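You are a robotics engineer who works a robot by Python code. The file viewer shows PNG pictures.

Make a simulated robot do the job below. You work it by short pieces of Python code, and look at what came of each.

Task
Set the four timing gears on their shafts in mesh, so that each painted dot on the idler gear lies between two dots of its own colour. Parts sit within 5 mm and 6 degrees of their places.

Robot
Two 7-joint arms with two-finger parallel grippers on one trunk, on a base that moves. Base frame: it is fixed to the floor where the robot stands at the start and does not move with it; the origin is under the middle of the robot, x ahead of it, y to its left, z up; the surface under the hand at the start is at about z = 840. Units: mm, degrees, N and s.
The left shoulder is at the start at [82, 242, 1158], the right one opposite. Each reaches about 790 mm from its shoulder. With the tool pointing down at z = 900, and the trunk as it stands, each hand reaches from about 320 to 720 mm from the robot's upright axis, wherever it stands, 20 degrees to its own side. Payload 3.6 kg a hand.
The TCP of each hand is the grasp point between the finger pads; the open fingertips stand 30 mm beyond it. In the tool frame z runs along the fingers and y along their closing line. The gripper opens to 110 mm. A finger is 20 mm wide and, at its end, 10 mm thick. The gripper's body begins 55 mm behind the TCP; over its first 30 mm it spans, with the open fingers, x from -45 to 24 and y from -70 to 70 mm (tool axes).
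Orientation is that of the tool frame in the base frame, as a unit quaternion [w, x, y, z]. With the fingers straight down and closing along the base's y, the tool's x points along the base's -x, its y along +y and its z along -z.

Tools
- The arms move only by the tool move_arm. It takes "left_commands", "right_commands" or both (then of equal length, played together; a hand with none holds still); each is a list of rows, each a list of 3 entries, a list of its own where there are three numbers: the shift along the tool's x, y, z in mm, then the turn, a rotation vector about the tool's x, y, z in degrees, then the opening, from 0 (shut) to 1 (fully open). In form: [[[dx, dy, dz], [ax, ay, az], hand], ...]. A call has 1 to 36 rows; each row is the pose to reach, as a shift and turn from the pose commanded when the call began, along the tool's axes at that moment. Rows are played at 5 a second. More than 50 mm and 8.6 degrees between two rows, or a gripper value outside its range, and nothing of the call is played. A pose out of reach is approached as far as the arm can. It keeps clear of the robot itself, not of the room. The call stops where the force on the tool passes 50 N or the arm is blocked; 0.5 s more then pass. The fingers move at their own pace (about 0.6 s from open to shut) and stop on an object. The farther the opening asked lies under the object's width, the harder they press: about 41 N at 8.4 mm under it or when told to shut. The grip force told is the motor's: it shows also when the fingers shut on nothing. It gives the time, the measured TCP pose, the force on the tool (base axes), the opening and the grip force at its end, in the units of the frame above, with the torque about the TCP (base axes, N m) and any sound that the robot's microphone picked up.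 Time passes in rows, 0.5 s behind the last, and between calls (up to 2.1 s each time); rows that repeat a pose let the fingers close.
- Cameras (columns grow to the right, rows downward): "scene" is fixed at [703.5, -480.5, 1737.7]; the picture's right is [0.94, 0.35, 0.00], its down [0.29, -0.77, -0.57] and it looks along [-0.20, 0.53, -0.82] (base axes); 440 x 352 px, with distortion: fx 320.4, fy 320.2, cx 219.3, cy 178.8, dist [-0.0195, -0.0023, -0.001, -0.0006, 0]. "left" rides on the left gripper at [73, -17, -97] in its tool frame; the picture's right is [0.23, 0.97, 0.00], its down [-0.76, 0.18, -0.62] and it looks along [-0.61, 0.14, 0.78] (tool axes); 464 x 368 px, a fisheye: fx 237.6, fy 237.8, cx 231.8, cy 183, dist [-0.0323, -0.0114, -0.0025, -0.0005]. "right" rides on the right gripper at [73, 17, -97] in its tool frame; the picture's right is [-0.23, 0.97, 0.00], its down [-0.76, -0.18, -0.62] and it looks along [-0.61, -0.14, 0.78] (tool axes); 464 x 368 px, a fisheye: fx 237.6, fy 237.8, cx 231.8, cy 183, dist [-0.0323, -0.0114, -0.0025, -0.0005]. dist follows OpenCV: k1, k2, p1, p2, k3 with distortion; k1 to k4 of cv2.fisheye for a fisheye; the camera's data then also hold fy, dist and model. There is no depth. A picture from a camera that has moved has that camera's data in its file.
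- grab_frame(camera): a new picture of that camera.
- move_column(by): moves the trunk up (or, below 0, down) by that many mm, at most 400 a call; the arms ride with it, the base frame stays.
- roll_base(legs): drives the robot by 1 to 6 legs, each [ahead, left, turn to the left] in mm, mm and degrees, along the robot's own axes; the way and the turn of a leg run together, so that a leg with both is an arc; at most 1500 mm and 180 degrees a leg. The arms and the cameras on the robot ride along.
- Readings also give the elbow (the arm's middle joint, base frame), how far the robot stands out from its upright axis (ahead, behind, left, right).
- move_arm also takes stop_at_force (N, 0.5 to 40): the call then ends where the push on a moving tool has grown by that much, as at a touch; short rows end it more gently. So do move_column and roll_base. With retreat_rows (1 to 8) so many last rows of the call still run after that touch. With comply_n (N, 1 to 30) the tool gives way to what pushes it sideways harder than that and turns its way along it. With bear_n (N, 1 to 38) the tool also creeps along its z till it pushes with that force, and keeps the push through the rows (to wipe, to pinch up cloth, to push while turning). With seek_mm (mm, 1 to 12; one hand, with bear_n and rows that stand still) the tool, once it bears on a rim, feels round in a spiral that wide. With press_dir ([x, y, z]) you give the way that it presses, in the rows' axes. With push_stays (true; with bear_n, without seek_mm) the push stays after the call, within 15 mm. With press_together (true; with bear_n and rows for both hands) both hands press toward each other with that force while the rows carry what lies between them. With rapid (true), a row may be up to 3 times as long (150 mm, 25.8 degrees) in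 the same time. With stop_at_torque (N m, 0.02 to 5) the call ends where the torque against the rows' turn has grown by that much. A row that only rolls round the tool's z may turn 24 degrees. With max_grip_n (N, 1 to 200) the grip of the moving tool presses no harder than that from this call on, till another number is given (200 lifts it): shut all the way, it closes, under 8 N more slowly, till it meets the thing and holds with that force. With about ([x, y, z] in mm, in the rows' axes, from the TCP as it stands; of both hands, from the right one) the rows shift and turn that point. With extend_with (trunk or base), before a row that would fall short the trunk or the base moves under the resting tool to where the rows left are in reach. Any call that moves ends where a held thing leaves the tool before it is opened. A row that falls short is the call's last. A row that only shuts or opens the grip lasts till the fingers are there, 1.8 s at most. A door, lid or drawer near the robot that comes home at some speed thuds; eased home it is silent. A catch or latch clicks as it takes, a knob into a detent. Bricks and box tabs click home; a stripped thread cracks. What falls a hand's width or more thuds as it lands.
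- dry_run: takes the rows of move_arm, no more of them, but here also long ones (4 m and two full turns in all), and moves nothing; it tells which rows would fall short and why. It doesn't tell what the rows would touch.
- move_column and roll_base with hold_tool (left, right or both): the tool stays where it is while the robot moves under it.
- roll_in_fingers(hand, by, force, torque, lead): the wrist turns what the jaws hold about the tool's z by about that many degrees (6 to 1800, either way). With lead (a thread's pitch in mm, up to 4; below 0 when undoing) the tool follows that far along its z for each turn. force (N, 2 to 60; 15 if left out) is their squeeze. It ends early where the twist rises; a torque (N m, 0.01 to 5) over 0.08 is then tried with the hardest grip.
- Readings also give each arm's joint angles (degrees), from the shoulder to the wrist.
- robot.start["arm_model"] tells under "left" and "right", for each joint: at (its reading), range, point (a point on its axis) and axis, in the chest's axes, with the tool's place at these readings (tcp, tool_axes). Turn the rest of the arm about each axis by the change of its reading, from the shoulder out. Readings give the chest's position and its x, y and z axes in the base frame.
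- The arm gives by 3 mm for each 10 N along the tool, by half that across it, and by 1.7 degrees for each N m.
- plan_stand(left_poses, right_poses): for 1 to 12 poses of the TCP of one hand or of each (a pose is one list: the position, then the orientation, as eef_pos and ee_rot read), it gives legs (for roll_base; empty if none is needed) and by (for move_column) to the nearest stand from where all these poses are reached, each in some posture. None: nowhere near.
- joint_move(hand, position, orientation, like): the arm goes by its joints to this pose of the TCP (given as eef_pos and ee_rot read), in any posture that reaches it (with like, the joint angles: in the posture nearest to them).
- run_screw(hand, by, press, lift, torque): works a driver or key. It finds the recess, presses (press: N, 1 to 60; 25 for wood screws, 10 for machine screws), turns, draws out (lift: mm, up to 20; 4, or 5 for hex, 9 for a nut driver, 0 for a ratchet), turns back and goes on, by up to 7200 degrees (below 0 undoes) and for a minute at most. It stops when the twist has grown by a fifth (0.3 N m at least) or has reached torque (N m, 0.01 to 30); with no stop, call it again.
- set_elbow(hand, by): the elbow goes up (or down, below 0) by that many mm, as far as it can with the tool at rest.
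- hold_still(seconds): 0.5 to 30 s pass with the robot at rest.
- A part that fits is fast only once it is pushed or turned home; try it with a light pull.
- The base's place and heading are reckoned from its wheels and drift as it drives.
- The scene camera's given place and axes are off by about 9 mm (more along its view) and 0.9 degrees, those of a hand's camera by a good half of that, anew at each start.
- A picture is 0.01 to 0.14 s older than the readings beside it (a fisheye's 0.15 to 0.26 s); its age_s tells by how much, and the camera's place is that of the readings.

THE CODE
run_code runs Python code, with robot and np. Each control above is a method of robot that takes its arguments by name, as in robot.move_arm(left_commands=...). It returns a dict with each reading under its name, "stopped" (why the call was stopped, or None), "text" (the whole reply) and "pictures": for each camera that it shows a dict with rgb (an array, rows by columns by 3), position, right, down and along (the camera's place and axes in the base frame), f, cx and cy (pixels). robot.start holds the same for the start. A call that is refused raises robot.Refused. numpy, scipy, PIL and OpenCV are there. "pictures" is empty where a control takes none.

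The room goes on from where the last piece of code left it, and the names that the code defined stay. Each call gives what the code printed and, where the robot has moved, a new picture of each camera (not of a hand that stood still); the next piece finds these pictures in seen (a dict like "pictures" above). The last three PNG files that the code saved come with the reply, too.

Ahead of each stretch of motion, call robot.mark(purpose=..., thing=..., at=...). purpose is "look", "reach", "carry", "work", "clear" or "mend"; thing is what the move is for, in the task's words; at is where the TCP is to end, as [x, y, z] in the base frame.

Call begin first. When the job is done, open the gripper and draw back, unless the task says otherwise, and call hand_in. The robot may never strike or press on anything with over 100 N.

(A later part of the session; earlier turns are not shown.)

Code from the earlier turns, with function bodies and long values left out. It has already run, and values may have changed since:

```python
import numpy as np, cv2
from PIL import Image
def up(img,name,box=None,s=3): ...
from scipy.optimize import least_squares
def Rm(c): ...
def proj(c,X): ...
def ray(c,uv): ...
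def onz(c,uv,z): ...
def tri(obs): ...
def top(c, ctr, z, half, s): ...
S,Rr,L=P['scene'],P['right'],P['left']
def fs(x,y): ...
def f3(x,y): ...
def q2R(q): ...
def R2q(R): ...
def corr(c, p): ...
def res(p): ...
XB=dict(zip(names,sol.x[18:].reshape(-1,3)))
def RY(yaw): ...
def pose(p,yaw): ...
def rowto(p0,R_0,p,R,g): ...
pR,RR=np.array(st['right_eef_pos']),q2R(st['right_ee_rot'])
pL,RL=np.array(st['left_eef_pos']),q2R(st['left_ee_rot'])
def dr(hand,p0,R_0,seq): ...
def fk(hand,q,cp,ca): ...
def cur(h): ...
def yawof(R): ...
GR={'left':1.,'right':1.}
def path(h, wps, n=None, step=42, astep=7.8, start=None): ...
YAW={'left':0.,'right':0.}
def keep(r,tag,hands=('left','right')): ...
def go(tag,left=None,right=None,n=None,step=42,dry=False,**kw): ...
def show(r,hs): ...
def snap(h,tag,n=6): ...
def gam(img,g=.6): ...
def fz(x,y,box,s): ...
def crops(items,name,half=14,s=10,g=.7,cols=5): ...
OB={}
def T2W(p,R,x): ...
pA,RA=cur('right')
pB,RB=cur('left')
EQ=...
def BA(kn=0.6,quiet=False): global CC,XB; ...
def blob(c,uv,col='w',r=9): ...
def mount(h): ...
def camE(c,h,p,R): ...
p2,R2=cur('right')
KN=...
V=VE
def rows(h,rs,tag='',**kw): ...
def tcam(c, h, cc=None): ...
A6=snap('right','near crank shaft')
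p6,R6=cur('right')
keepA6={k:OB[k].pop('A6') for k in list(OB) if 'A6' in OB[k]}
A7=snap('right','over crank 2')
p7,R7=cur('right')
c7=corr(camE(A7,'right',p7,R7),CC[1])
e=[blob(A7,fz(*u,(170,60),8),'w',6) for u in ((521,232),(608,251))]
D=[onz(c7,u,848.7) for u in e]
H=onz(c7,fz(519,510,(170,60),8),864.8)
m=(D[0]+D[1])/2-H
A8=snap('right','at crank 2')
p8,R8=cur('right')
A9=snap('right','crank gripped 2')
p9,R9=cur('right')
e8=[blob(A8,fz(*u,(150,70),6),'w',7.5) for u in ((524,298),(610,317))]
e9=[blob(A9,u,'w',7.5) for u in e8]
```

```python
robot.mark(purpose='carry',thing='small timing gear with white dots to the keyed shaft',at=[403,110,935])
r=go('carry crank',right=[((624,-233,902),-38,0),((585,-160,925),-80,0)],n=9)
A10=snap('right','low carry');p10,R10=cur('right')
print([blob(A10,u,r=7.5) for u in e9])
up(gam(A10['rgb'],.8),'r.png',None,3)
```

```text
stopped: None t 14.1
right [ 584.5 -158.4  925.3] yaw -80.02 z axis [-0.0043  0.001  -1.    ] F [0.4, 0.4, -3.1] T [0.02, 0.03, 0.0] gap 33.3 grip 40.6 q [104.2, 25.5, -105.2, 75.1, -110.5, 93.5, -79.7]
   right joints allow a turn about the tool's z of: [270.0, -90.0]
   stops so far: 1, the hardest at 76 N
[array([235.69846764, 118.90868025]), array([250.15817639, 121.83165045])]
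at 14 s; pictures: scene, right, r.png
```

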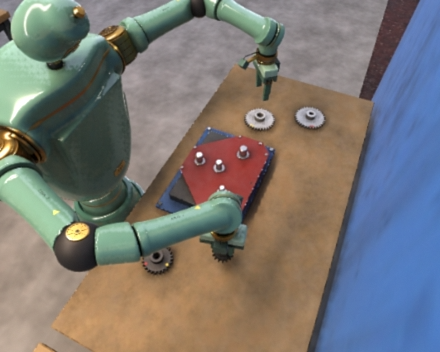

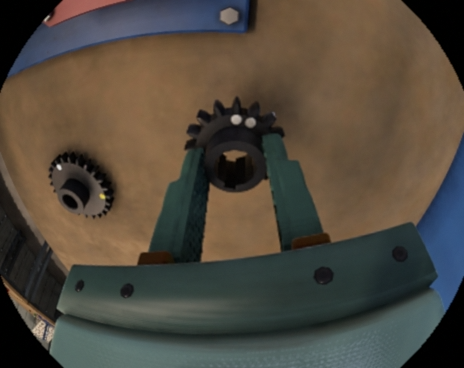

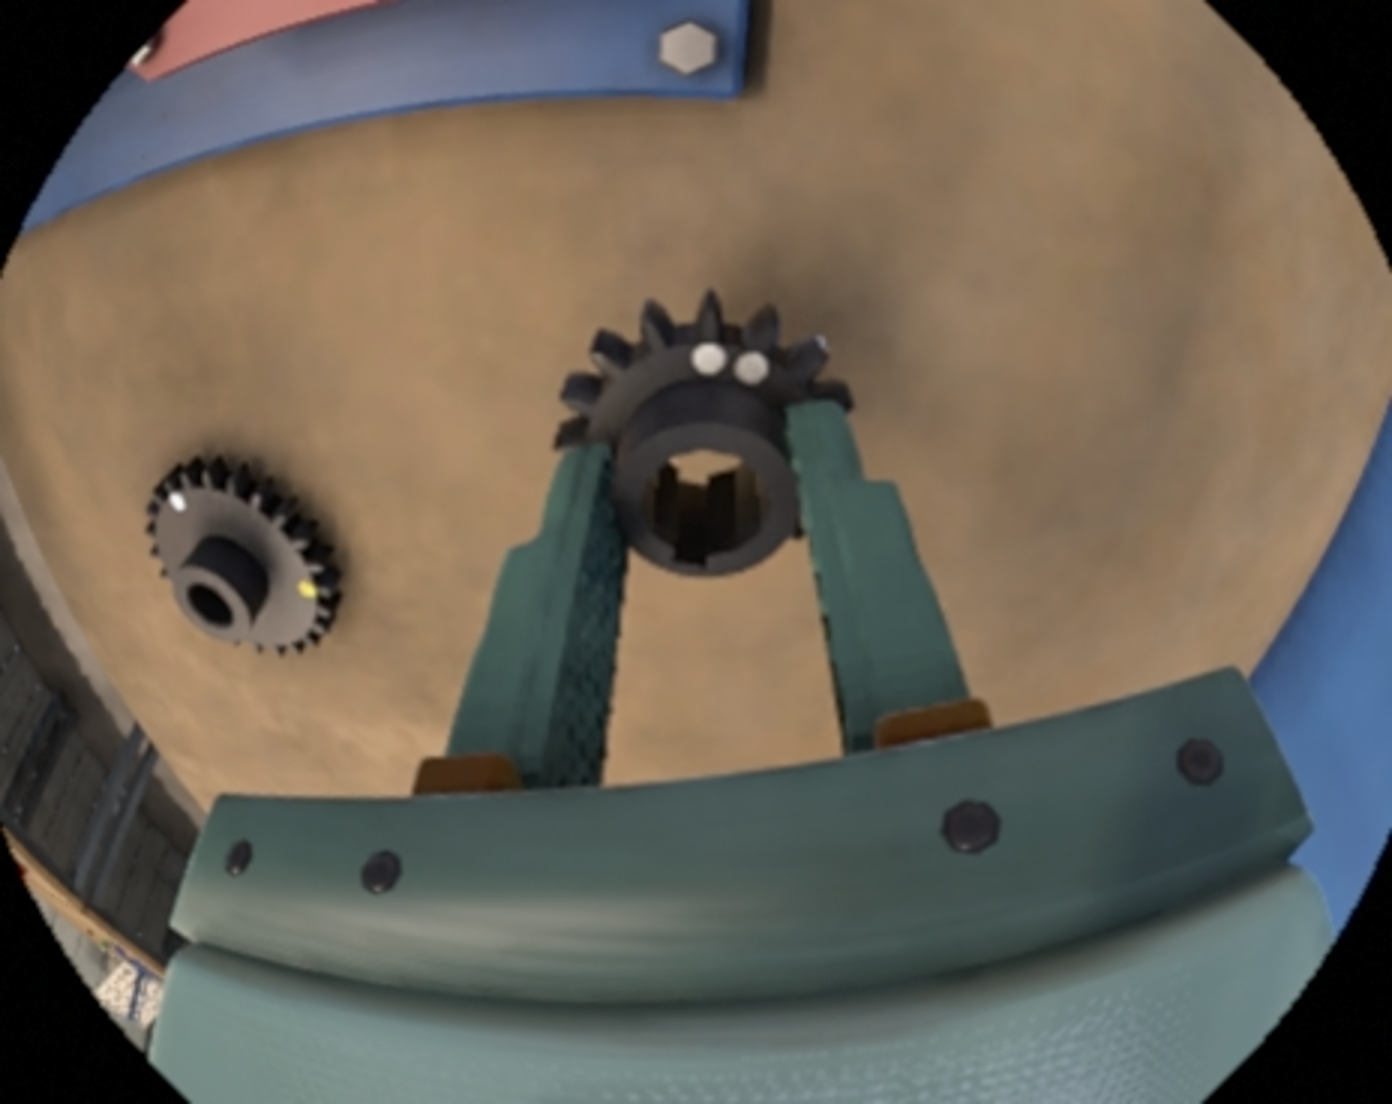

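```python
def go(tag,left=None,right=None,n=None,step=42,dry=False,settle=0,**kw):
    W={h:w for h,w in (('left',left),('right',right)) if w}
    N=max(len(path(h,w,n,step)) for h,w in W.items())
    cm={h+'_commands':path(h,w,N,step) for h,w in W.items()}
    for k in cm: cm[k]=cm[k]+[cm[k][-1]]*settle
    if dry:
        print(N,robot.dry_run(**cm)['text'].split('\nat ')[0]);return
    r=robot.move_arm(**cm,**kw)
    keep(r,tag,tuple(W))
    for h,w in W.items():
        GR[h]=w[-1][2]
        if not r['stopped']: YAW[h]=w[-1][1]
    show(r,W);return r
w=[((545,-105,980),-103,0),((410,55,1000),-159,0)]
go('x',right=w,dry=True)
r=go('carry crank',right=w,n=15,settle=1)
A11=snap('right','near crank shaft');p11,R11=cur('right');S2=snap('scene','')
print([blob(A11,u,r=7.5) for u in e9],R11.T@(A11['position']-p11))
up(gam(A11['rgb'],.8),'r.png',None,3)
```

```text
12 every row is in reach
stopped: None t 17.6
right [410.6  54.8 998.7] yaw -159.02 z axis [ 0.0059  0.0011 -1.    ] F [-0.7, -0.9, -2.9] T [0.01, 0.03, 0.01] gap 33.3 grip 40.9 q [104.5, 4.1, -89.0, 96.8, -121.3, 110.5, 36.0]
   right joints allow a turn about the tool's z of: [160.0, -210.0]
   stops so far: 1, the hardest at 76 N
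[array([235.65801301, 118.31115441]), array([250.49766158, 120.44811972])] [ 72.35647444  16.81238896 -97.95638919]
at 18 s; pictures: scene, right, r.png
```

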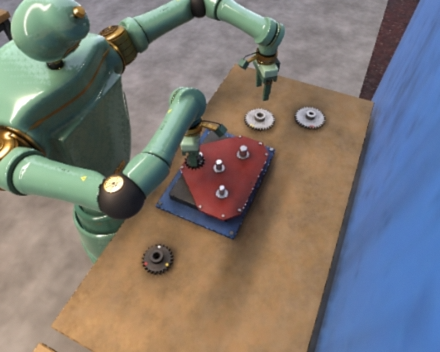

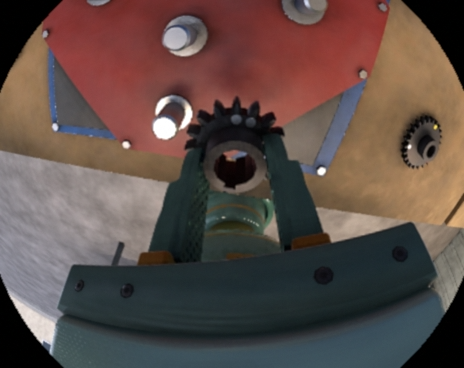

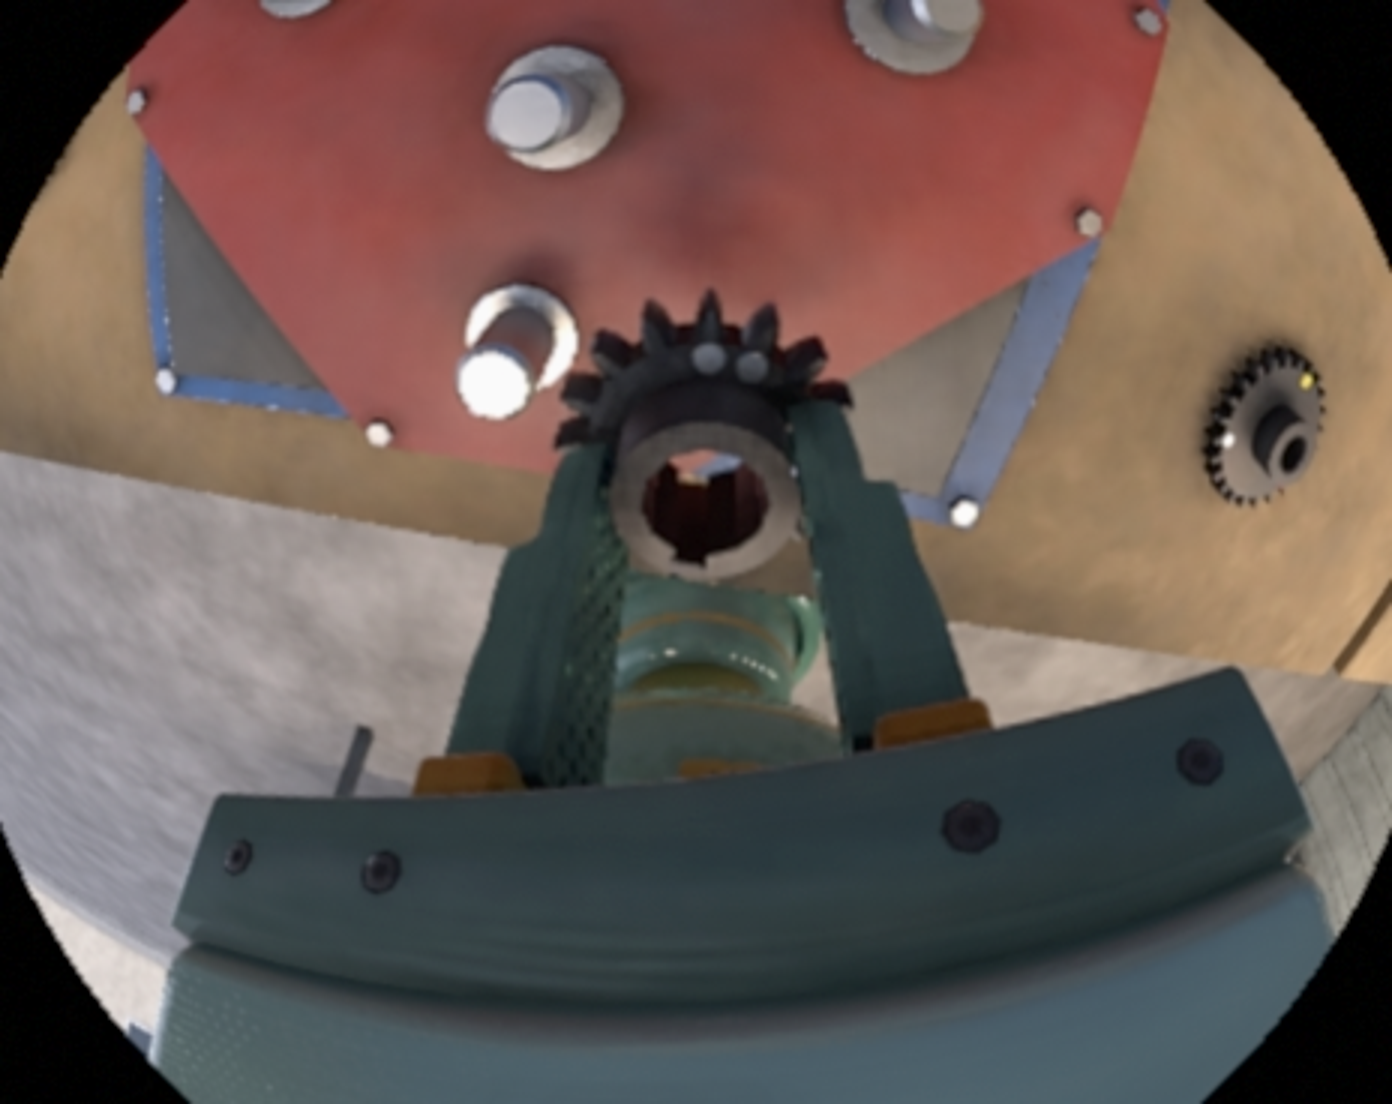

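```python
V['A10']=(camE(A10,'right',p10,R10),1);V['A11']=(camE(A11,'right',p11,R11),1)
V['A8']=(camE(A8,'right',p8,R8),1);V['A7']=(camE(A7,'right',p7,R7),1)
g11={'crank top':(494,384),'idler top':(526,114),'rb2':(378,434),'rb3':(136,101),'rb8':(1089,222),'rb7':(1148,20),'bolt near L':(166,380),'bolt near R':(964,512),'idler hub':(1292,455),'idl white':(1228,439),'idl yel':(1307,381),'idler collar':(558,106),'crank collar':(522,340)}
g10={'idler hub':(208,604),'idl white':(178,501),'idl yel':(308,589),'bolt far R':(688,47)}
it=[(A11,f3(*u)) for u in g11.values()]+[(A10,f3(*u)) for u in g10.values()]+[(S,fs(607,765)),(Rr,f3(769,503))]
crops(it,'c.png',half=14,s=8,g=.9,cols=7)
up(gam(A11['rgb'],1),'r.png',(130,0,230,150),9)
c=corr(V['A11'][0],CC[1])
for k,u in g11.items():
    if k in XB: print(k,(proj(c,XB[k])-f3(*u)).round(1))
```

```text
crank top [-1.5 -3.4]
idler top [-1.9 -1.9]
rb2 [-1.  -0.7]
rb3 [-2.1  0.5]
rb8 [-0.5 -2.3]
rb7 [-1.4 -3.1]
bolt near L [-1.5  0.6]
bolt near R [ 0.4 -1.3]
idler hub [ 0.4 -2.6]
idl white [ 0.5 -2.1]
idl yel [-0.  -2.7]
at 18 s; pictures: c.png, r.png
```

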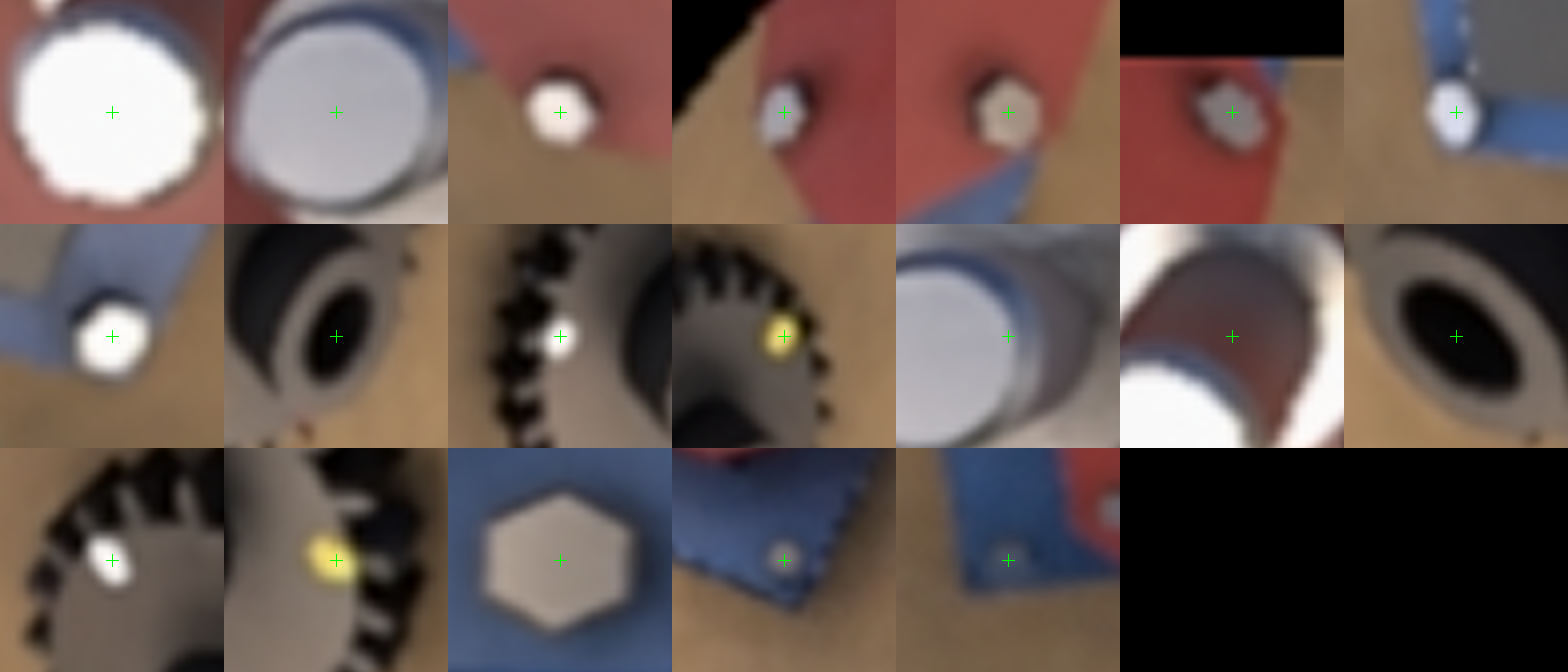

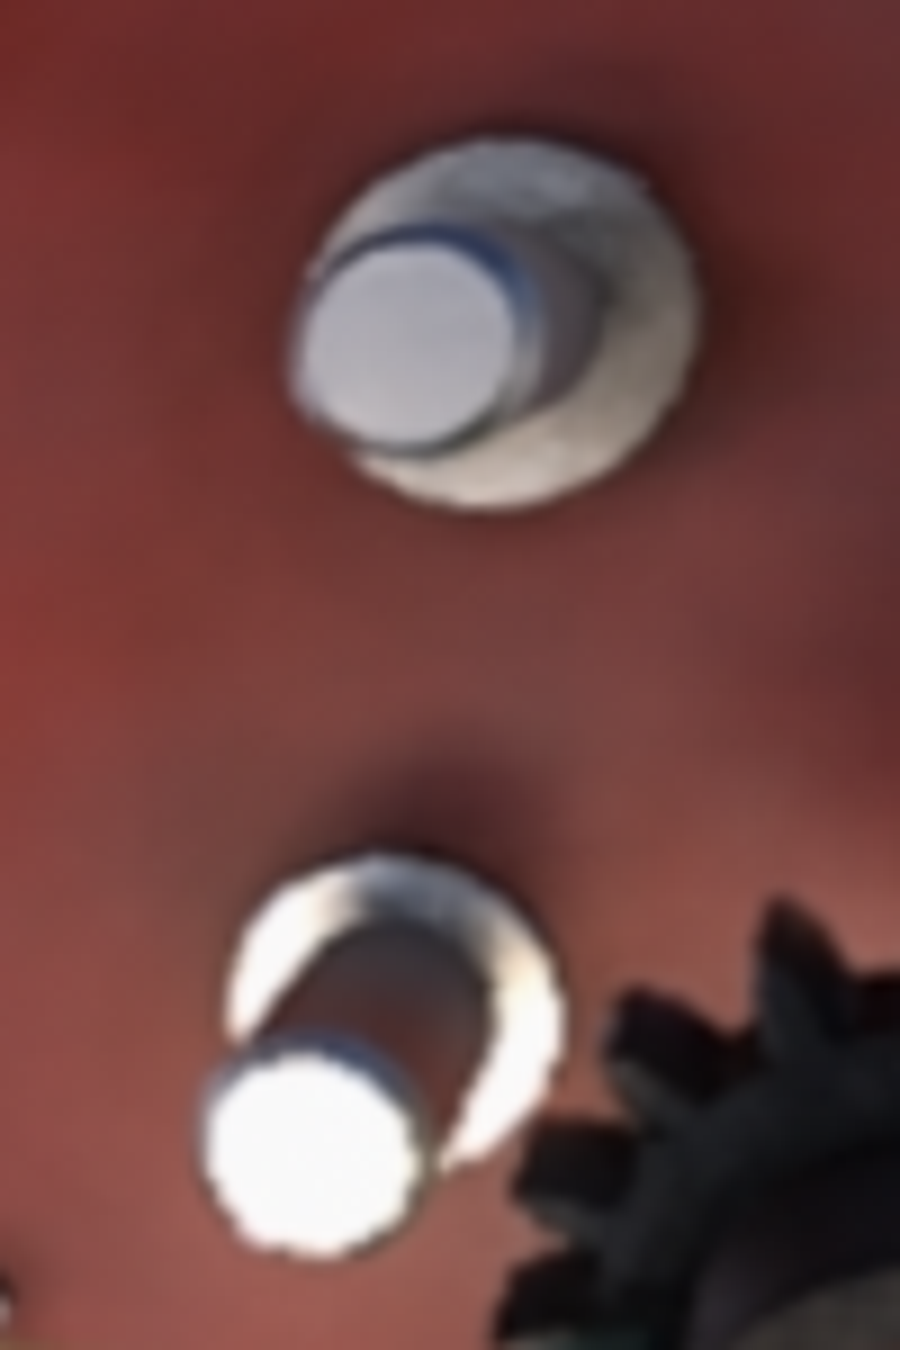

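```python
adj11={'crank top':(-.3,.1),'idler top':(0,.2),'rb3':(-.3,0),'rb8':(-.1,.2),'rb7':(-.2,.3),'bolt near L':(-.3,0),'bolt near R':(0,.3),'idler hub':(.2,-.3),'idl white':(-.2,.3),'idl yel':(-.5,-.1)}
for k,u in g11.items():
    if k in OB: OB[k]['A11']=f3(*u)+adj11.get(k,(0,0))
OB['idler hub']['A10']=f3(208,604)+[.4,.1];OB['idl white']['A10']=f3(178,501)+[-.5,0];OB['idl yel']['A10']=f3(308,589)+[-.6,-.3]
OB['bolt far R']={'A10':f3(688,47)+[-.3,.2],'S':fs(607,765)+[0,-.3],'R0':f3(769,503)}
EQ[1].append('bolt far R');EQ[2]+=['ce1','ce2'];EQ.append(['idler hub','crank hub','crank hub2','yel hub','red hub'])
OB['ce1']={'A7':e[0],'A8':e8[0]};OB['ce2']={'A7':e[1],'A8':e8[1]};OB['crank hub2']={'A7':fz(519,510,(170,60),8),'A8':fz(519,580,(150,70),6)}
# tool-frame features: (hand, kind, sx, sy, gap, uv)
TF=[]
for v,X,uv in KN:
    p,R={'A1':(pA,RA),'R0':(pR,RR),'L0':(pL,RL),'B1':(pB,RB),'A2':(p2,R2)}[v];x=R.T@(X-p)
    TF.append(('right' if V[v][1]==1 else 'left',np.sign(x[0]),x[1],uv))
HUBY=[('right',fz(513,601,(150,70),6),16.),('right',fz(511,579,(150,70),6),19.)]
from scipy.sparse import lil_matrix
def BA(quiet=False,sp=.8,sr=.12):
    global XB,CC,VC,FP
    nm=list(OB)
    X0=np.array([XB[k] if k in XB else tri([(corr(V[v][0],CC[V[v][1]]),uv) for v,uv in OB[k].items()])[0] for k in nm])
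    idx={v:[i for i,k in enumerate(nm) if v in OB[k]] for v in V}
    ob={v:np.array([OB[nm[i]][v] for i in idx[v]]) for v in V}
    hv=[v for v in V if V[v][1]>0];o=21+6*len(hv)
    T0={h:camE(c,h,np.zeros(3),np.eye(3)) for h,c in (('right',Rr),('left',L))}
    def cams(p):
        cs={}
        for v,(c,i) in V.items():
            cs[v]=corr(c,p[6*i:6*i+6])
            if v in hv: cs[v]=corr(cs[v],p[21+6*hv.index(v):][:6])
        return cs
    def res(p):
        X=p[o:].reshape(-1,3);r=[];cs=cams(p)
        for v in V:
            if v in hv: r.append(p[21+6*hv.index(v):][:6]/np.array([sp]*3+[sr]*3)/LOOSE.get(v,1))
            if idx[v]: r.append(((proj(cs[v],X[idx[v]])-ob[v])/0.35).ravel())
        for i in range(3): r.append(p[6*i:6*i+6]/(np.array([5,5,8,.55,.55,.55])*(1 if i==0 else .7)))
        for g in EQ:
            z=X[[nm.index(k) for k in g if k in nm],2];r.append((z-z.mean())/.3)
        T={'right':corr(T0['right'],p[6:12]),'left':corr(T0['left'],p[12:18])}
        r.append(p[18:21]/[.6,.4,.7])
        for h,sx,y,uv in TF: r.append((proj(T[h],[sx*(10+p[18]),y+np.sign(y)*p[19],30+p[20]])-uv)/.7)
        for h,uv,z in HUBY: r.append([onz(T[h],uv,z)[1]/.25])
        return np.concatenate(r)
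    s=least_squares(res,np.r_[CC.ravel(),np.zeros(o-18),X0.ravel()],loss='soft_l1',max_nfev=25)
    CC=s.x[:18].reshape(3,6);XB=dict(zip(nm,s.x[o:].reshape(-1,3)));VC=cams(s.x);FP=s.x[18:21]
    print('cost',s.cost,FP.round(2));print(CC.round(2))
    for i,v in enumerate(hv): print(v,s.x[21+6*i:][:6].round(2))
    if not quiet:
        for k in nm: print(k,XB[k].round(1),max(np.abs(proj(VC[v],XB[k])-uv).max() for v,uv in OB[k].items()).round(1))
LOOSE={}
BA()
```

```text
cost 84.03374699571687 [-0.56  0.38  0.17]
[[-3.18  4.24 12.26  0.23 -0.27 -0.23]
 [-1.2  -5.23  9.34 -0.29 -0.17 -0.59]
 [ 0.86 -4.67  4.43 -0.9  -0.34 -0.01]]
R0 [ 0.56 -0.55  0.47  0.01 -0.15  0.34]
L0 [ 0.16  0.64 -0.62 -0.08 -0.06  0.02]
A1 [-0.03  0.52  0.32 -0.05 -0.    0.  ]
B1 [ 0.24 -0.33 -0.01  0.02  0.06 -0.01]
A2 [ 0.02  0.46 -0.37 -0.02  0.    0.  ]
A10 [ 0.19  2.19  1.48 -0.12  1.05 -1.4 ]
A11 [-0.57 -0.96 -1.07  0.07 -0.02 -0.  ]
A8 [-1.23 -2.36  0.02  0.07 -0.03 -0.02]
A7 [ 1.11 -0.75 -0.45  0.06  0.04  0.02]
crank top [402.5 109.5 922.4] 1.0
idler top [472.  104.9 922.2] 0.3
big top [526.6 186.9 922.2] 0.4
small top [515.4  17.5 922.1] 0.3
bolt near R [338.1 -65.4 853.3] 0.3
bolt near L [361.  290.8 853.1] 0.2
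rb1 [358.7  64.9 892. ] 0.1
rb2 [364.6 158.7 892. ] 0.1
rb3 [491.9 258.7 891.8] 0.6
rb4 [567.  254.5 891.9] 0.2
rb5 [600.1 214.9 892. ] 0.2
rb6 [585.7 -20.4 891.9] 0.3
rb7 [547.  -55.7 892.1] 0.3
rb8 [471.7 -51.  892. ] 0.2
idler hub [ 411.7 -228.1  867. ] 0.4
crank hub [ 642.3 -258.6  867. ] 0.4
yel hub [520.1 412.6 866.9] 0.5
red hub [700.  491.4 866.9] 0.3
idl red [ 389.4 -254.4  851.2] 0.3
idl white [ 401.2 -194.7  850.4] 0.3
idl yel [ 446.3 -234.4  850.4] 0.4
cd1 [ 625.5 -246.6  851.2] 0.5
cd2 [ 631.3 -241.1  851.2] 0.4
yd1 [509.4 365.3 851.2] 0.2
yd2 [500.4 368.3 851.2] 0.2
bolt far L [606.5 274.8 853.2] 0.3
bolt far R [583.6 -81.4 853.1] 0.7
ce1 [ 608.7 -217.5  851.3] 0.0
ce2 [ 615.  -213.4  853. ] 0.2
crank hub2 [ 621.6 -232.6  867. ] 0.1
at 18 s; pictures: none, as the robot has not moved
```

```python
LOOSE={'A10':10,'A7':2,'A8':2,'A1':1.5,'B1':1.5}
BA(True)
for k in ('crank top','idler top','big top','small top','idl white','crank hub'): print(k,XB[k].round(2))
def axis_z(c,uv,xy):
    zs=np.arange(860,940,.05);X=np.c_[np.tile(xy[:2],(len(zs),1)),zs];d=np.linalg.norm(proj(c,X)-uv,axis=1);return zs[d.argmin()],d.min()
print(axis_z(VC['A11'],fz(497,323,(130,0),9),XB['idler top']),axis_z(VC['A11'],fz(396,1018,(130,0),9),XB['crank top']))
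def circ(ctr,r,z,n=90):
    a=np.linspace(0,2*np.pi,n);return np.c_[ctr[0]+r*np.cos(a),ctr[1]+r*np.sin(a),np.full(n,z)]
def overlay(c,curves,box,s,name=None,g=.7):
    im=np.array(Image.fromarray(gam(c['rgb'],g)).crop(box).resize(((box[2]-box[0])*s,(box[3]-box[1])*s),Image.BICUBIC))
    for X,col in curves:
        u=(proj(c,X)-np.array(box[:2])+.5)*s-.5
        cv2.polylines(im,[(u*16).round().astype(np.int32)],False,col,1,cv2.LINE_AA,4)
    if name: Image.fromarray(im).save(name)
    return im
ct=tcam(A9,'right');zo=p9[2]
Hh=onz(ct,fz(511,579,(150,70),6),zo-867);D=[onz(ct,u,zo-851.2) for u in e9];m=(D[0]+D[1])/2-Hh
al=np.degrees(np.arctan2(m[1],m[0]));print(Hh,D,al,np.linalg.norm(m[:2]))
def teeth(ctr,a0,N,r0,r1,z): return [(np.array([[ctr[0]+r*np.cos(np.radians(a0+360*k/N)),ctr[1]+r*np.sin(np.radians(a0+360*k/N)),z] for r in (r0,r1)]),(255,255,0)) for k in range(N)]
G=(0,255,0)
cv=[(circ(Hh,17,Hh[2]),G),(circ(Hh,11.3,Hh[2]),G),(circ(Hh,23.6,D[0][2]),(255,0,0)),(circ(Hh,17,D[0][2]),(255,0,0))]+teeth(Hh,al+11.25,16,23.6,31.5,D[0][2]+5)+teeth(Hh,al+180,1,0,15,Hh[2])
ct11=tcam(A10,'right')
Image.fromarray(np.hstack([overlay(ct,cv,(180,90,295,200),7),overlay(ct11,cv,(180,90,295,200),7)])).save('r.png')
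```

```text
cost 42.643687829658916 [-0.53  0.59 -0.22]
[[-3.37  3.86 11.25  0.23 -0.31 -0.31]
 [-0.98 -4.64  8.34 -0.19 -0.26 -0.56]
 [ 0.67 -4.17  3.48 -0.82 -0.27 -0.01]]
R0 [ 0.32 -0.43  0.66  0.02 -0.08  0.25]
L0 [-0.16  0.33 -0.53 -0.07 -0.06 -0.  ]
A1 [-0.16  0.63  0.67 -0.07 -0.01  0.  ]
B1 [ 0.77 -0.63 -0.26  0.04  0.1   0.  ]
A2 [-0.22  0.3  -0.37 -0.01 -0.01  0.  ]
A10 [-3.09  1.64  2.48 -0.26  1.74 -1.61]
A11 [-0.41 -0.32 -0.17  0.02  0.05 -0.12]
A8 [-1.12 -1.13  0.37  0.04 -0.05 -0.06]
A7 [ 1.13  0.85 -0.15 -0.04  0.06  0.07]
crank top [401.77 109.1  923.52]
idler top [471.24 104.62 923.22]
big top [525.54 186.65 923.3 ]
small top [514.56  17.39 923.22]
idl white [ 400.76 -195.72  850.13]
crank hub [ 642.33 -258.95  866.73]
(np.float64(889.2499999999734), np.float64(0.15404749914822385)) (np.float64(892.5499999999704), np.float64(0.6378802467264648))
[ 0.80287499  0.10991131 17.6       ] [array([20.83770244,  5.09866254, 33.4       ]), array([17.40280257, 12.46759138, 33.4       ])] 25.337395069400646 20.266992592991947
at 18 s; pictures: r.png
```

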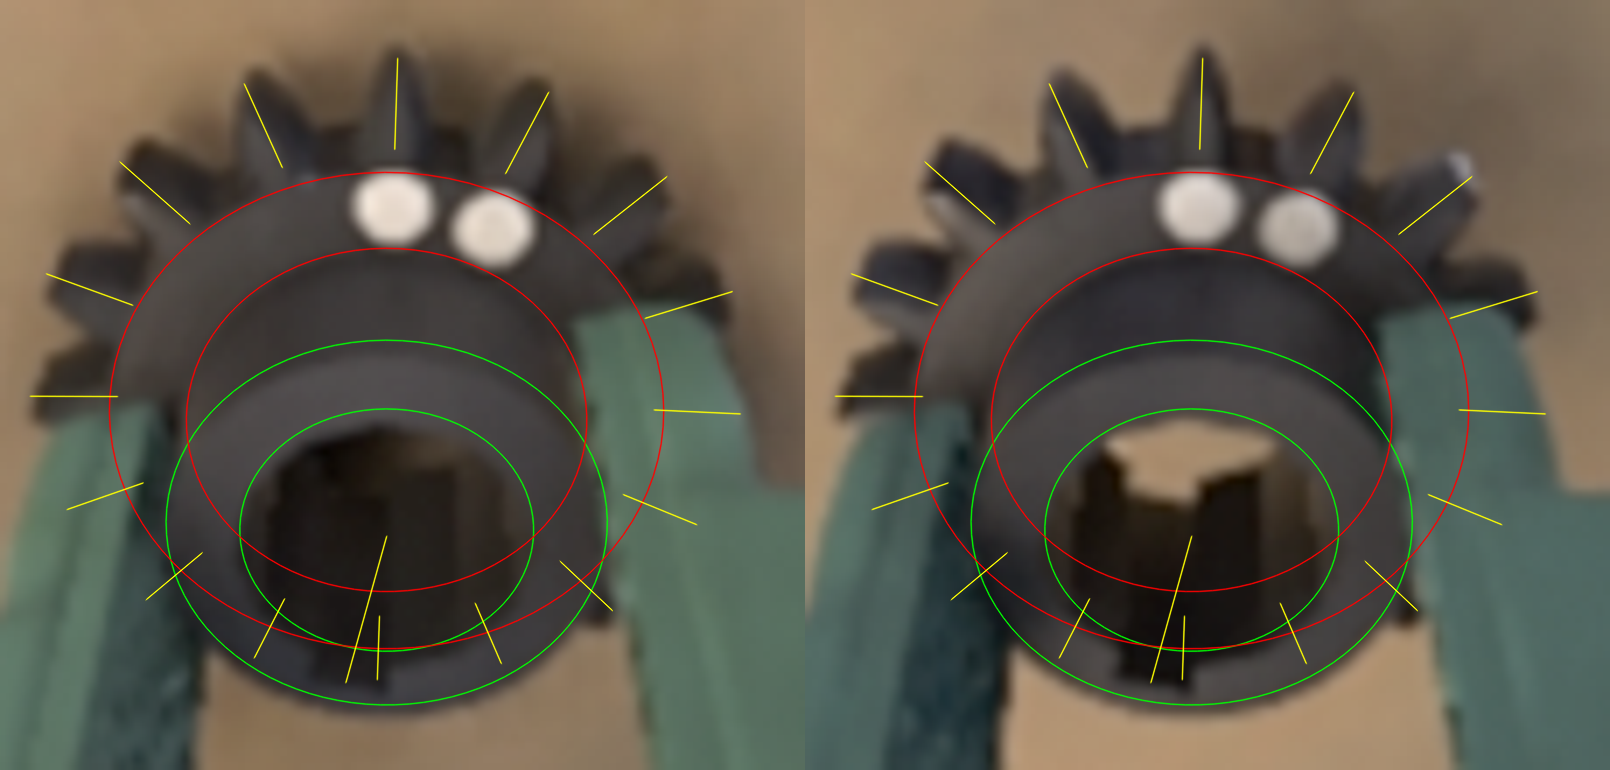

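```python
from scipy.ndimage import map_coordinates, gaussian_filter1d
def samp(c,X,g=.5):
    u=proj(c,X);im=(c['rgb']/255.)**g
    return np.stack([map_coordinates(im[...,k],[u[...,1],u[...,0]],order=3,mode='nearest') for k in range(3)],-1)
def fitc(c,ctr,r,z,ang=None,w=1.6,fixr=False,it=3):
    a=np.radians(np.arange(0,360,4) if ang is None else np.asarray(ang));x=np.array([ctr[0],ctr[1],r],float)
    for i in range(it):
        t=np.arange(-w,w+.01,.05);n=np.c_[np.cos(a),np.sin(a)]
        X=np.zeros((len(a),len(t),3));X[...,:2]=x[:2]+n[:,None]*(x[2]+t)[None,:,None];X[...,2]=z
        I=samp(c,X);g=np.linalg.norm(gaussian_filter1d(I,4,axis=1,order=1,mode='nearest'),axis=-1)
        k=g.argmax(1);ok=(k>1)&(k<len(t)-2);Pp=X[np.arange(len(a)),k][ok,:2];wt=np.minimum(g.max(1)[ok]/np.median(g.max(1)),1)
        s=least_squares(lambda q:wt*(np.linalg.norm(Pp-q[:2],axis=1)-(r if fixr else q[2])),x,loss='cauchy',f_scale=.2);x=s.x
    return x,np.median(np.abs(s.fun))
for c_ in (A9,A10,A11):
    ct=tcam(c_,'right');print(fitc(ct,(-.3,0),17,17.9),fitc(ct,(-.3,0),10.8,17.9))
# hub in the other views: radius as a check of its height
for v,k in (('A1','crank hub'),('A2','crank hub'),('A7','crank hub2'),('A8','crank hub2')):
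    print(v,fitc(VC[v],XB[k],17,866.7),XB[k].round(1))
for k in ('crank top','idler top'): print(k,fitc(VC['A11'],XB[k],9,923.3))
print(fitc(VC['A11'],XB['idler top'],19,889.3),fitc(VC['A11'],XB['crank top'],19,889.3,ang=np.arange(-120,100,4)))
```

```text
(array([-0.59071005, -0.31881708, 17.12821798]), np.float64(0.09614900362763024)) (array([-0.96428041, -0.50588284, 11.28396   ]), np.float64(0.19178867735324717))
(array([-0.5683106 , -0.22453293, 17.10224408]), np.float64(0.09936841562213061)) (array([-0.55417879, -0.28967751, 11.44624876]), np.float64(0.17220777516031194))
(array([-0.80720706, -0.36372869, 17.37375711]), np.float64(0.1058075887500518)) (array([-0.3174277 , -0.24148628, 11.25542173]), np.float64(0.09459745531277264))
A1 (array([ 642.80477705, -259.50253604,   17.17251975]), np.float64(0.14725914381456134)) [ 642.3 -258.9  866.7]
A2 (array([ 643.03038516, -259.73961422,   17.08993719]), np.float64(0.09957971511301089)) [ 642.3 -258.9  866.7]
A7 (array([ 623.51925655, -234.57520389,   16.59634315]), np.float64(0.11677292646472814)) [ 623.2 -234.2  866.8]
A8 (array([ 623.94091315, -235.36243946,   17.00432773]), np.float64(0.12712519621124346)) [ 623.2 -234.2  866.8]
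crank top (array([400.53478623, 109.2958631 ,   9.62682904]), np.float64(0.14005805955054051))
idler top (array([471.41588681, 104.75989377,   8.24422351]), np.float64(0.07825623536494941))
(array([471.4444058 , 105.00036323,  18.23562085]), np.float64(0.10192280663767761)) (array([400.01533214, 109.78931267,  17.50841762]), np.float64(0.13291096502271776))
at 18 s; pictures: none, as the robot has not moved
```

```python
r=go('carry crank',right=[((402.0,109.3,974),-158.9,0)],n=4,settle=1)
A12=snap('right','over crank shaft');p12,R12=cur('right')
V['A12']=(camE(A12,'right',p12,R12),1)
c=corr(V['A12'][0],CC[1])
ks=['idler top','rb2','rb3','rb8','rb1','bolt near L','bolt near R','idler hub','idl white','idl yel','big top','small top']
print({k:proj(c,XB[k]).round(1) for k in ks})
crops([(A12,proj(c,XB[k])) for k in ks],'c.png',half=16,s=8,g=.9,cols=6)
up(gam(A12['rgb'],.8),'r.png',None,3)
```

```text
stopped: None t 18.9
right [399.9 107.8 973.9] yaw -158.91 z axis [-0.002  -0.0004 -1.    ] F [0.1, -0.7, -1.9] T [-0.04, -0.04, 0.02] gap 33.3 grip 41.0 q [101.9, -6.0, -90.8, 87.4, -122.4, 108.3, 37.6]
   right joints allow a turn about the tool's z of: [150.0, -210.0]
   stops so far: 1, the hardest at 76 N
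{'idler top': array([259.6,  31.1]), 'rb2': array([169.5, 152. ]), 'rb3': array([65.8, 13.9]), 'rb8': array([419. ,  89.9]), 'rb1': array([276. , 170.8]), 'bolt near L': array([ 71.3, 127.7]), 'bolt near R': array([364.6, 179.9]), 'idler hub': array([456.9, 160.5]), 'idl white': array([439.5, 155.6]), 'idl yel': array([460.8, 136.9]), 'big top': array([132.8, -47.8]), 'small top': array([397.7,  18.5])}
at 19 s; pictures: scene, right, c.png, r.png
```

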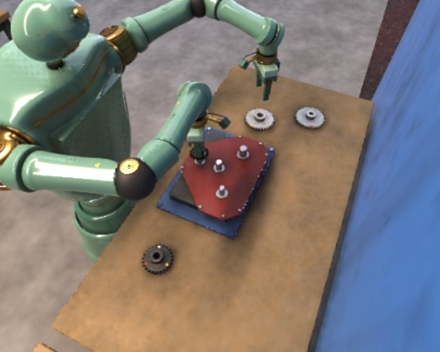

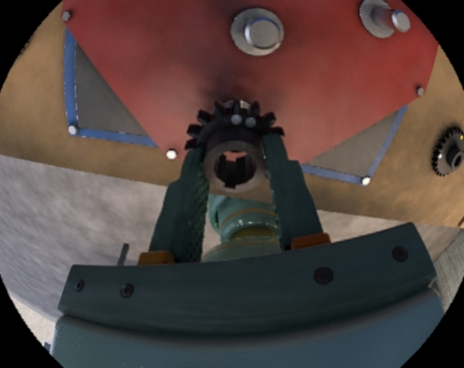

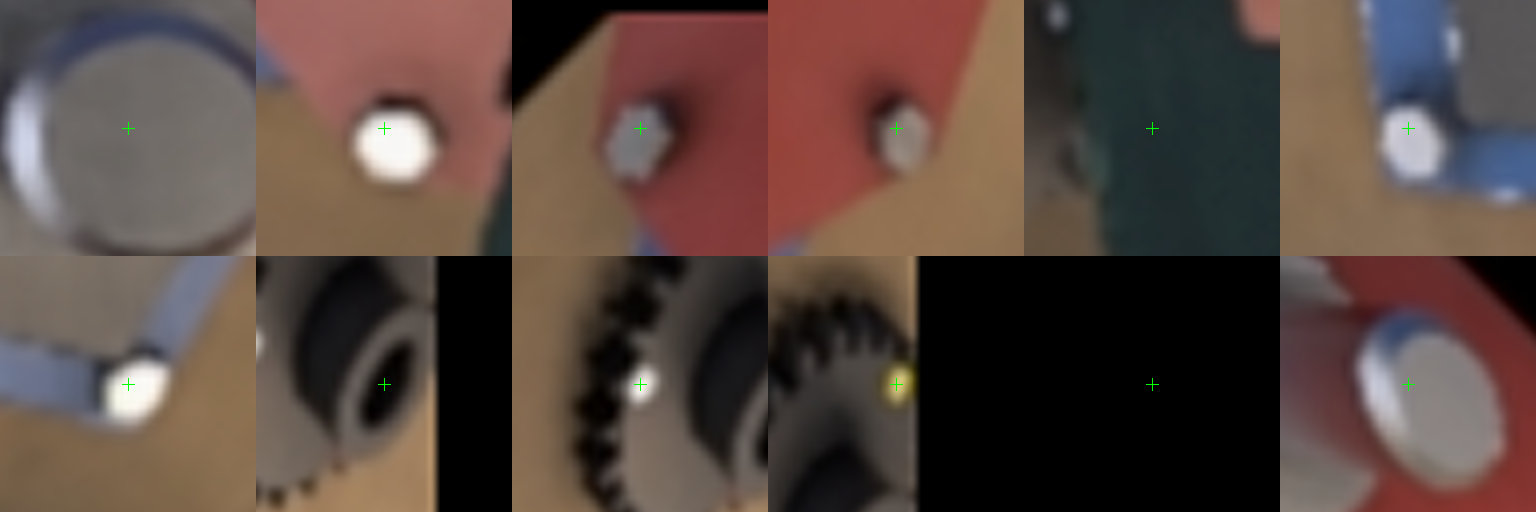

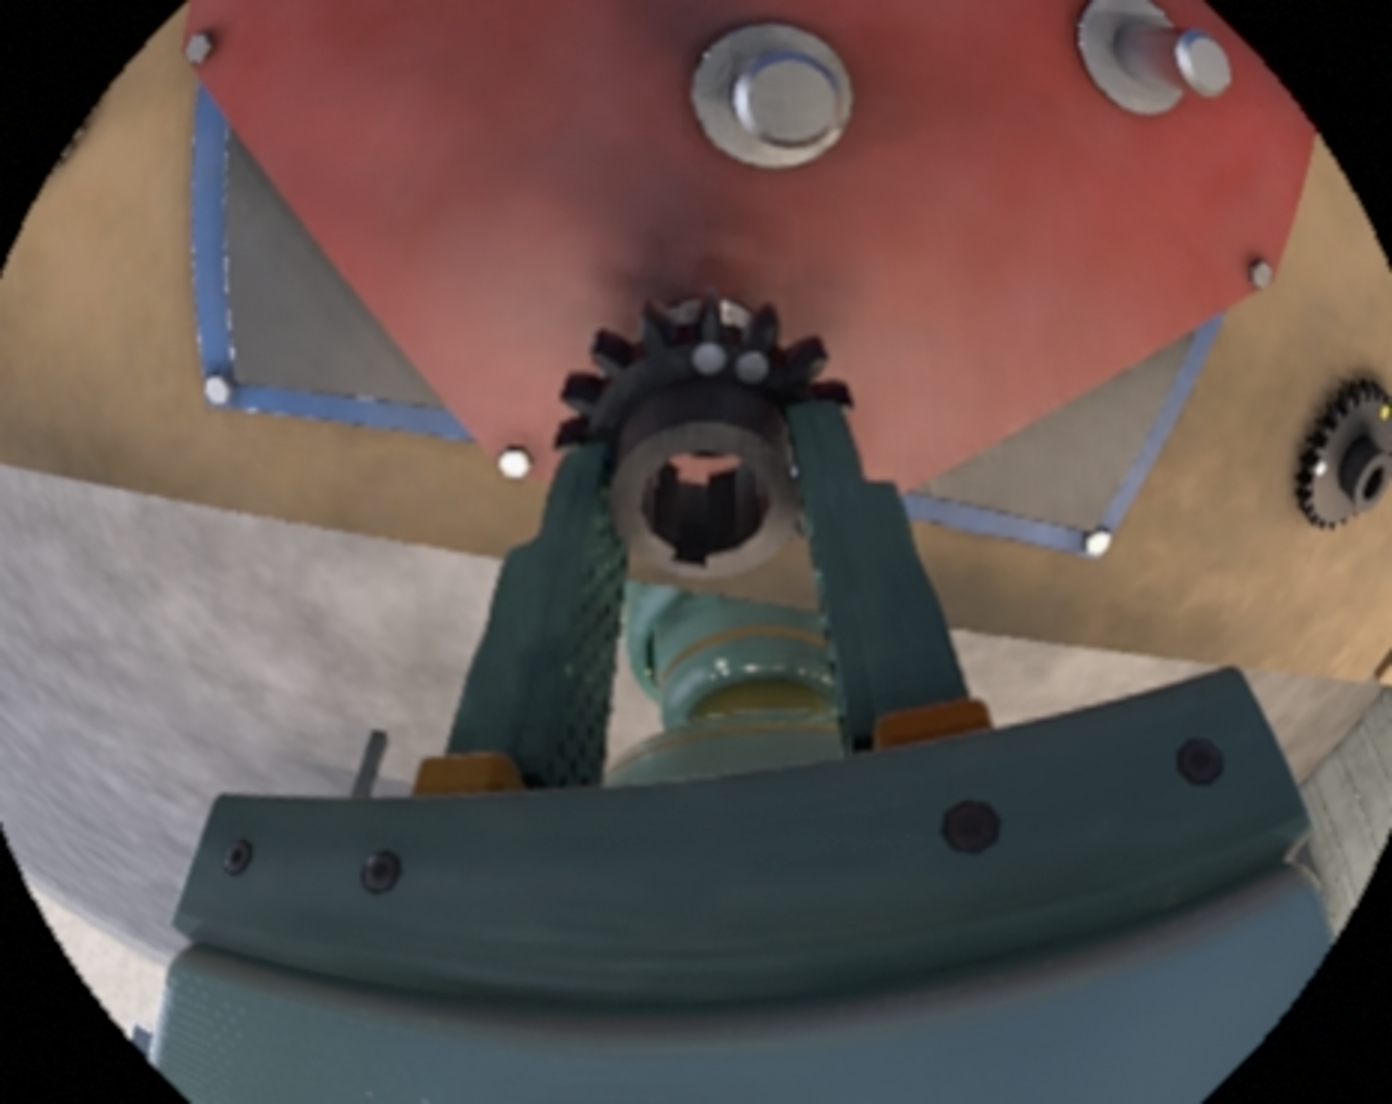

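```python
off={'idler top':(156,145),'rb2':(395-256,145),'rb3':(638-512,142),'rb8':(905-768,139),'bolt near L':(1413-1280,141),'bolt near R':(135,391-256),'idler hub':(387-256,383-256),'idl white':(640-512,385-256),'idl yel':(898-768,384-256),'small top':(1447-1280,405-256)}
for k,o in off.items(): OB[k]['A12']=proj(c,XB[k])+(np.array(o)-128)/8
LOOSE['A12']=1.5
BA(True)
def tool_of(v,h):
    # tool pose implied by the fitted camera of view v
    cw=VC[v];ct=tcam(cw,h);R=Rm(cw).T@Rm(ct);return cw['position']-R@ct['position'],R
pt,Rt=tool_of('A12','right');print(pt,yawof(Rt),Rt[:,2])
for k in ('crank top','idler top','big top','small top'): print(k,XB[k].round(2),(Rt.T@(XB[k]-pt)).round(2))
print(fitc(VC['A12'],XB['idler top'],8.3,923.3,w=1),fitc(VC['A12'],XB['idler top'],18.3,892))
print(fitc(tcam(A10,'right'),(-.5,0),17,17.9))
cv=[(circ(XB['crank top'],9.3,923.3),G),(circ(XB['crank top'],10.9,921.6),(0,255,255)),(circ(XB['crank top'],18,892),(255,255,0))]
overlay(VC['A12'],cv,(190,85,290,200),10,'r.png',g=.6);
```

```text
cost 51.360766096822175 [-0.53  0.62 -0.17]
[[-3.52  3.48 11.32  0.22 -0.31 -0.34]
 [-1.14 -4.76  8.31 -0.23 -0.21 -0.48]
 [ 0.54 -4.2   3.33 -0.83 -0.23 -0.02]]
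R0 [ 0.29 -0.29  0.59  0.05 -0.1   0.18]
L0 [-0.46  0.26 -0.68 -0.07 -0.07 -0.01]
A1 [-0.22  0.6   0.7  -0.07 -0.02  0.  ]
B1 [ 0.8  -0.65 -0.52  0.05  0.09  0.  ]
A2 [-0.16  0.37 -0.37 -0.01 -0.01  0.  ]
A10 [-2.99  1.66  2.46 -0.25  1.7  -1.71]
A11 [-0.27 -0.04 -0.12  0.03  0.02 -0.24]
A8 [-1.09 -1.08  0.32  0.04 -0.05 -0.06]
A7 [ 1.1   0.83 -0.12 -0.04  0.06  0.07]
A12 [-1.76 -1.58  0.23 -0.07  0.04  0.14]
[400.63116212 109.61557586 972.83613292] -158.99332044784316 [-0.00285145 -0.00266821 -0.99999237]
crank top [401.62 108.84 924.39] [ 0.82  1.   48.45]
idler top [471.05 104.33 924.14] [64.02 30.1  48.51]
big top [525.06 186.39 924.22] [143.86 -27.13  48.05]
small top [514.36  16.5  924.33] [ 72.97 127.62  48.43]
(array([471.17716137, 104.09912119,   8.18652841]), np.float64(0.04572962101178296)) (array([471.18247663, 104.45553947,  17.97108298]), np.float64(0.080944394989239))
(array([-0.52541803, -0.24094141, 17.1138689 ]), np.float64(0.09914441919579176))
at 19 s; pictures: r.png
```

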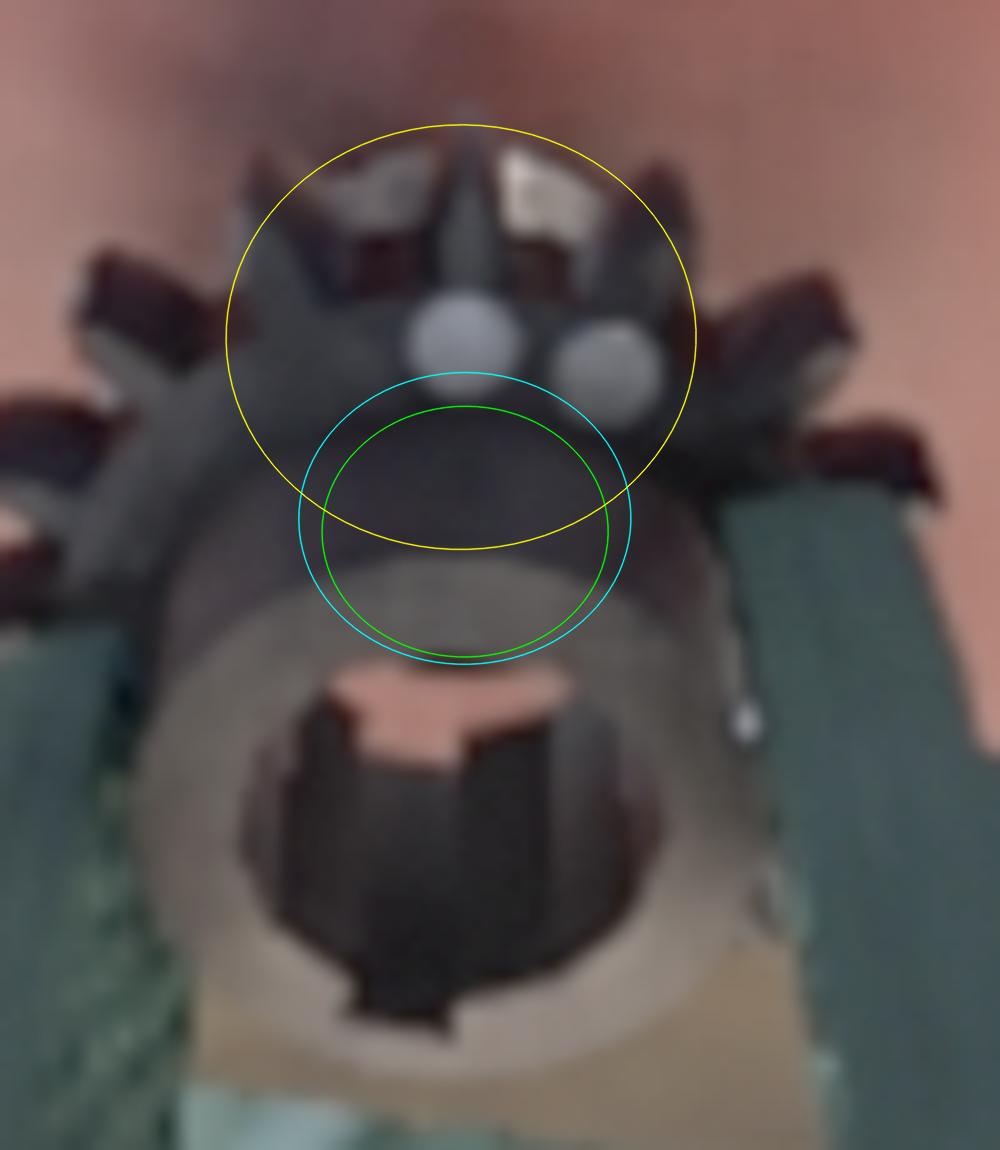

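```python
zs=[1,3,5.5,8,10.5,13,15.5,18,21,24,27,30,33,35.5,38]
r=rows('right',[[[.85,1.25,z],[0,0,0],0.] for z in zs],stop_at_force=10)
A13=snap('right','on crank shaft');p13,R13=cur('right')
up(gam(A13['rgb'],.6),'r.png',(170,0,300,200),6)
```

```text
stopped: None t 22.1
right [402.4 106.9 941.1] yaw -158.80 z axis [-0.0063  0.0009 -1.    ] F [-1.7, 0.9, 6.1] T [0.12, 0.19, 0.06] gap 33.3 grip 40.8 q [98.2, -5.7, -93.1, 87.2, -124.2, 105.0, 38.8]
   right joints allow a turn about the tool's z of: [150.0, -210.0]
   stops so far: 1, the hardest at 76 N
at 22 s; pictures: scene, right, r.png
```

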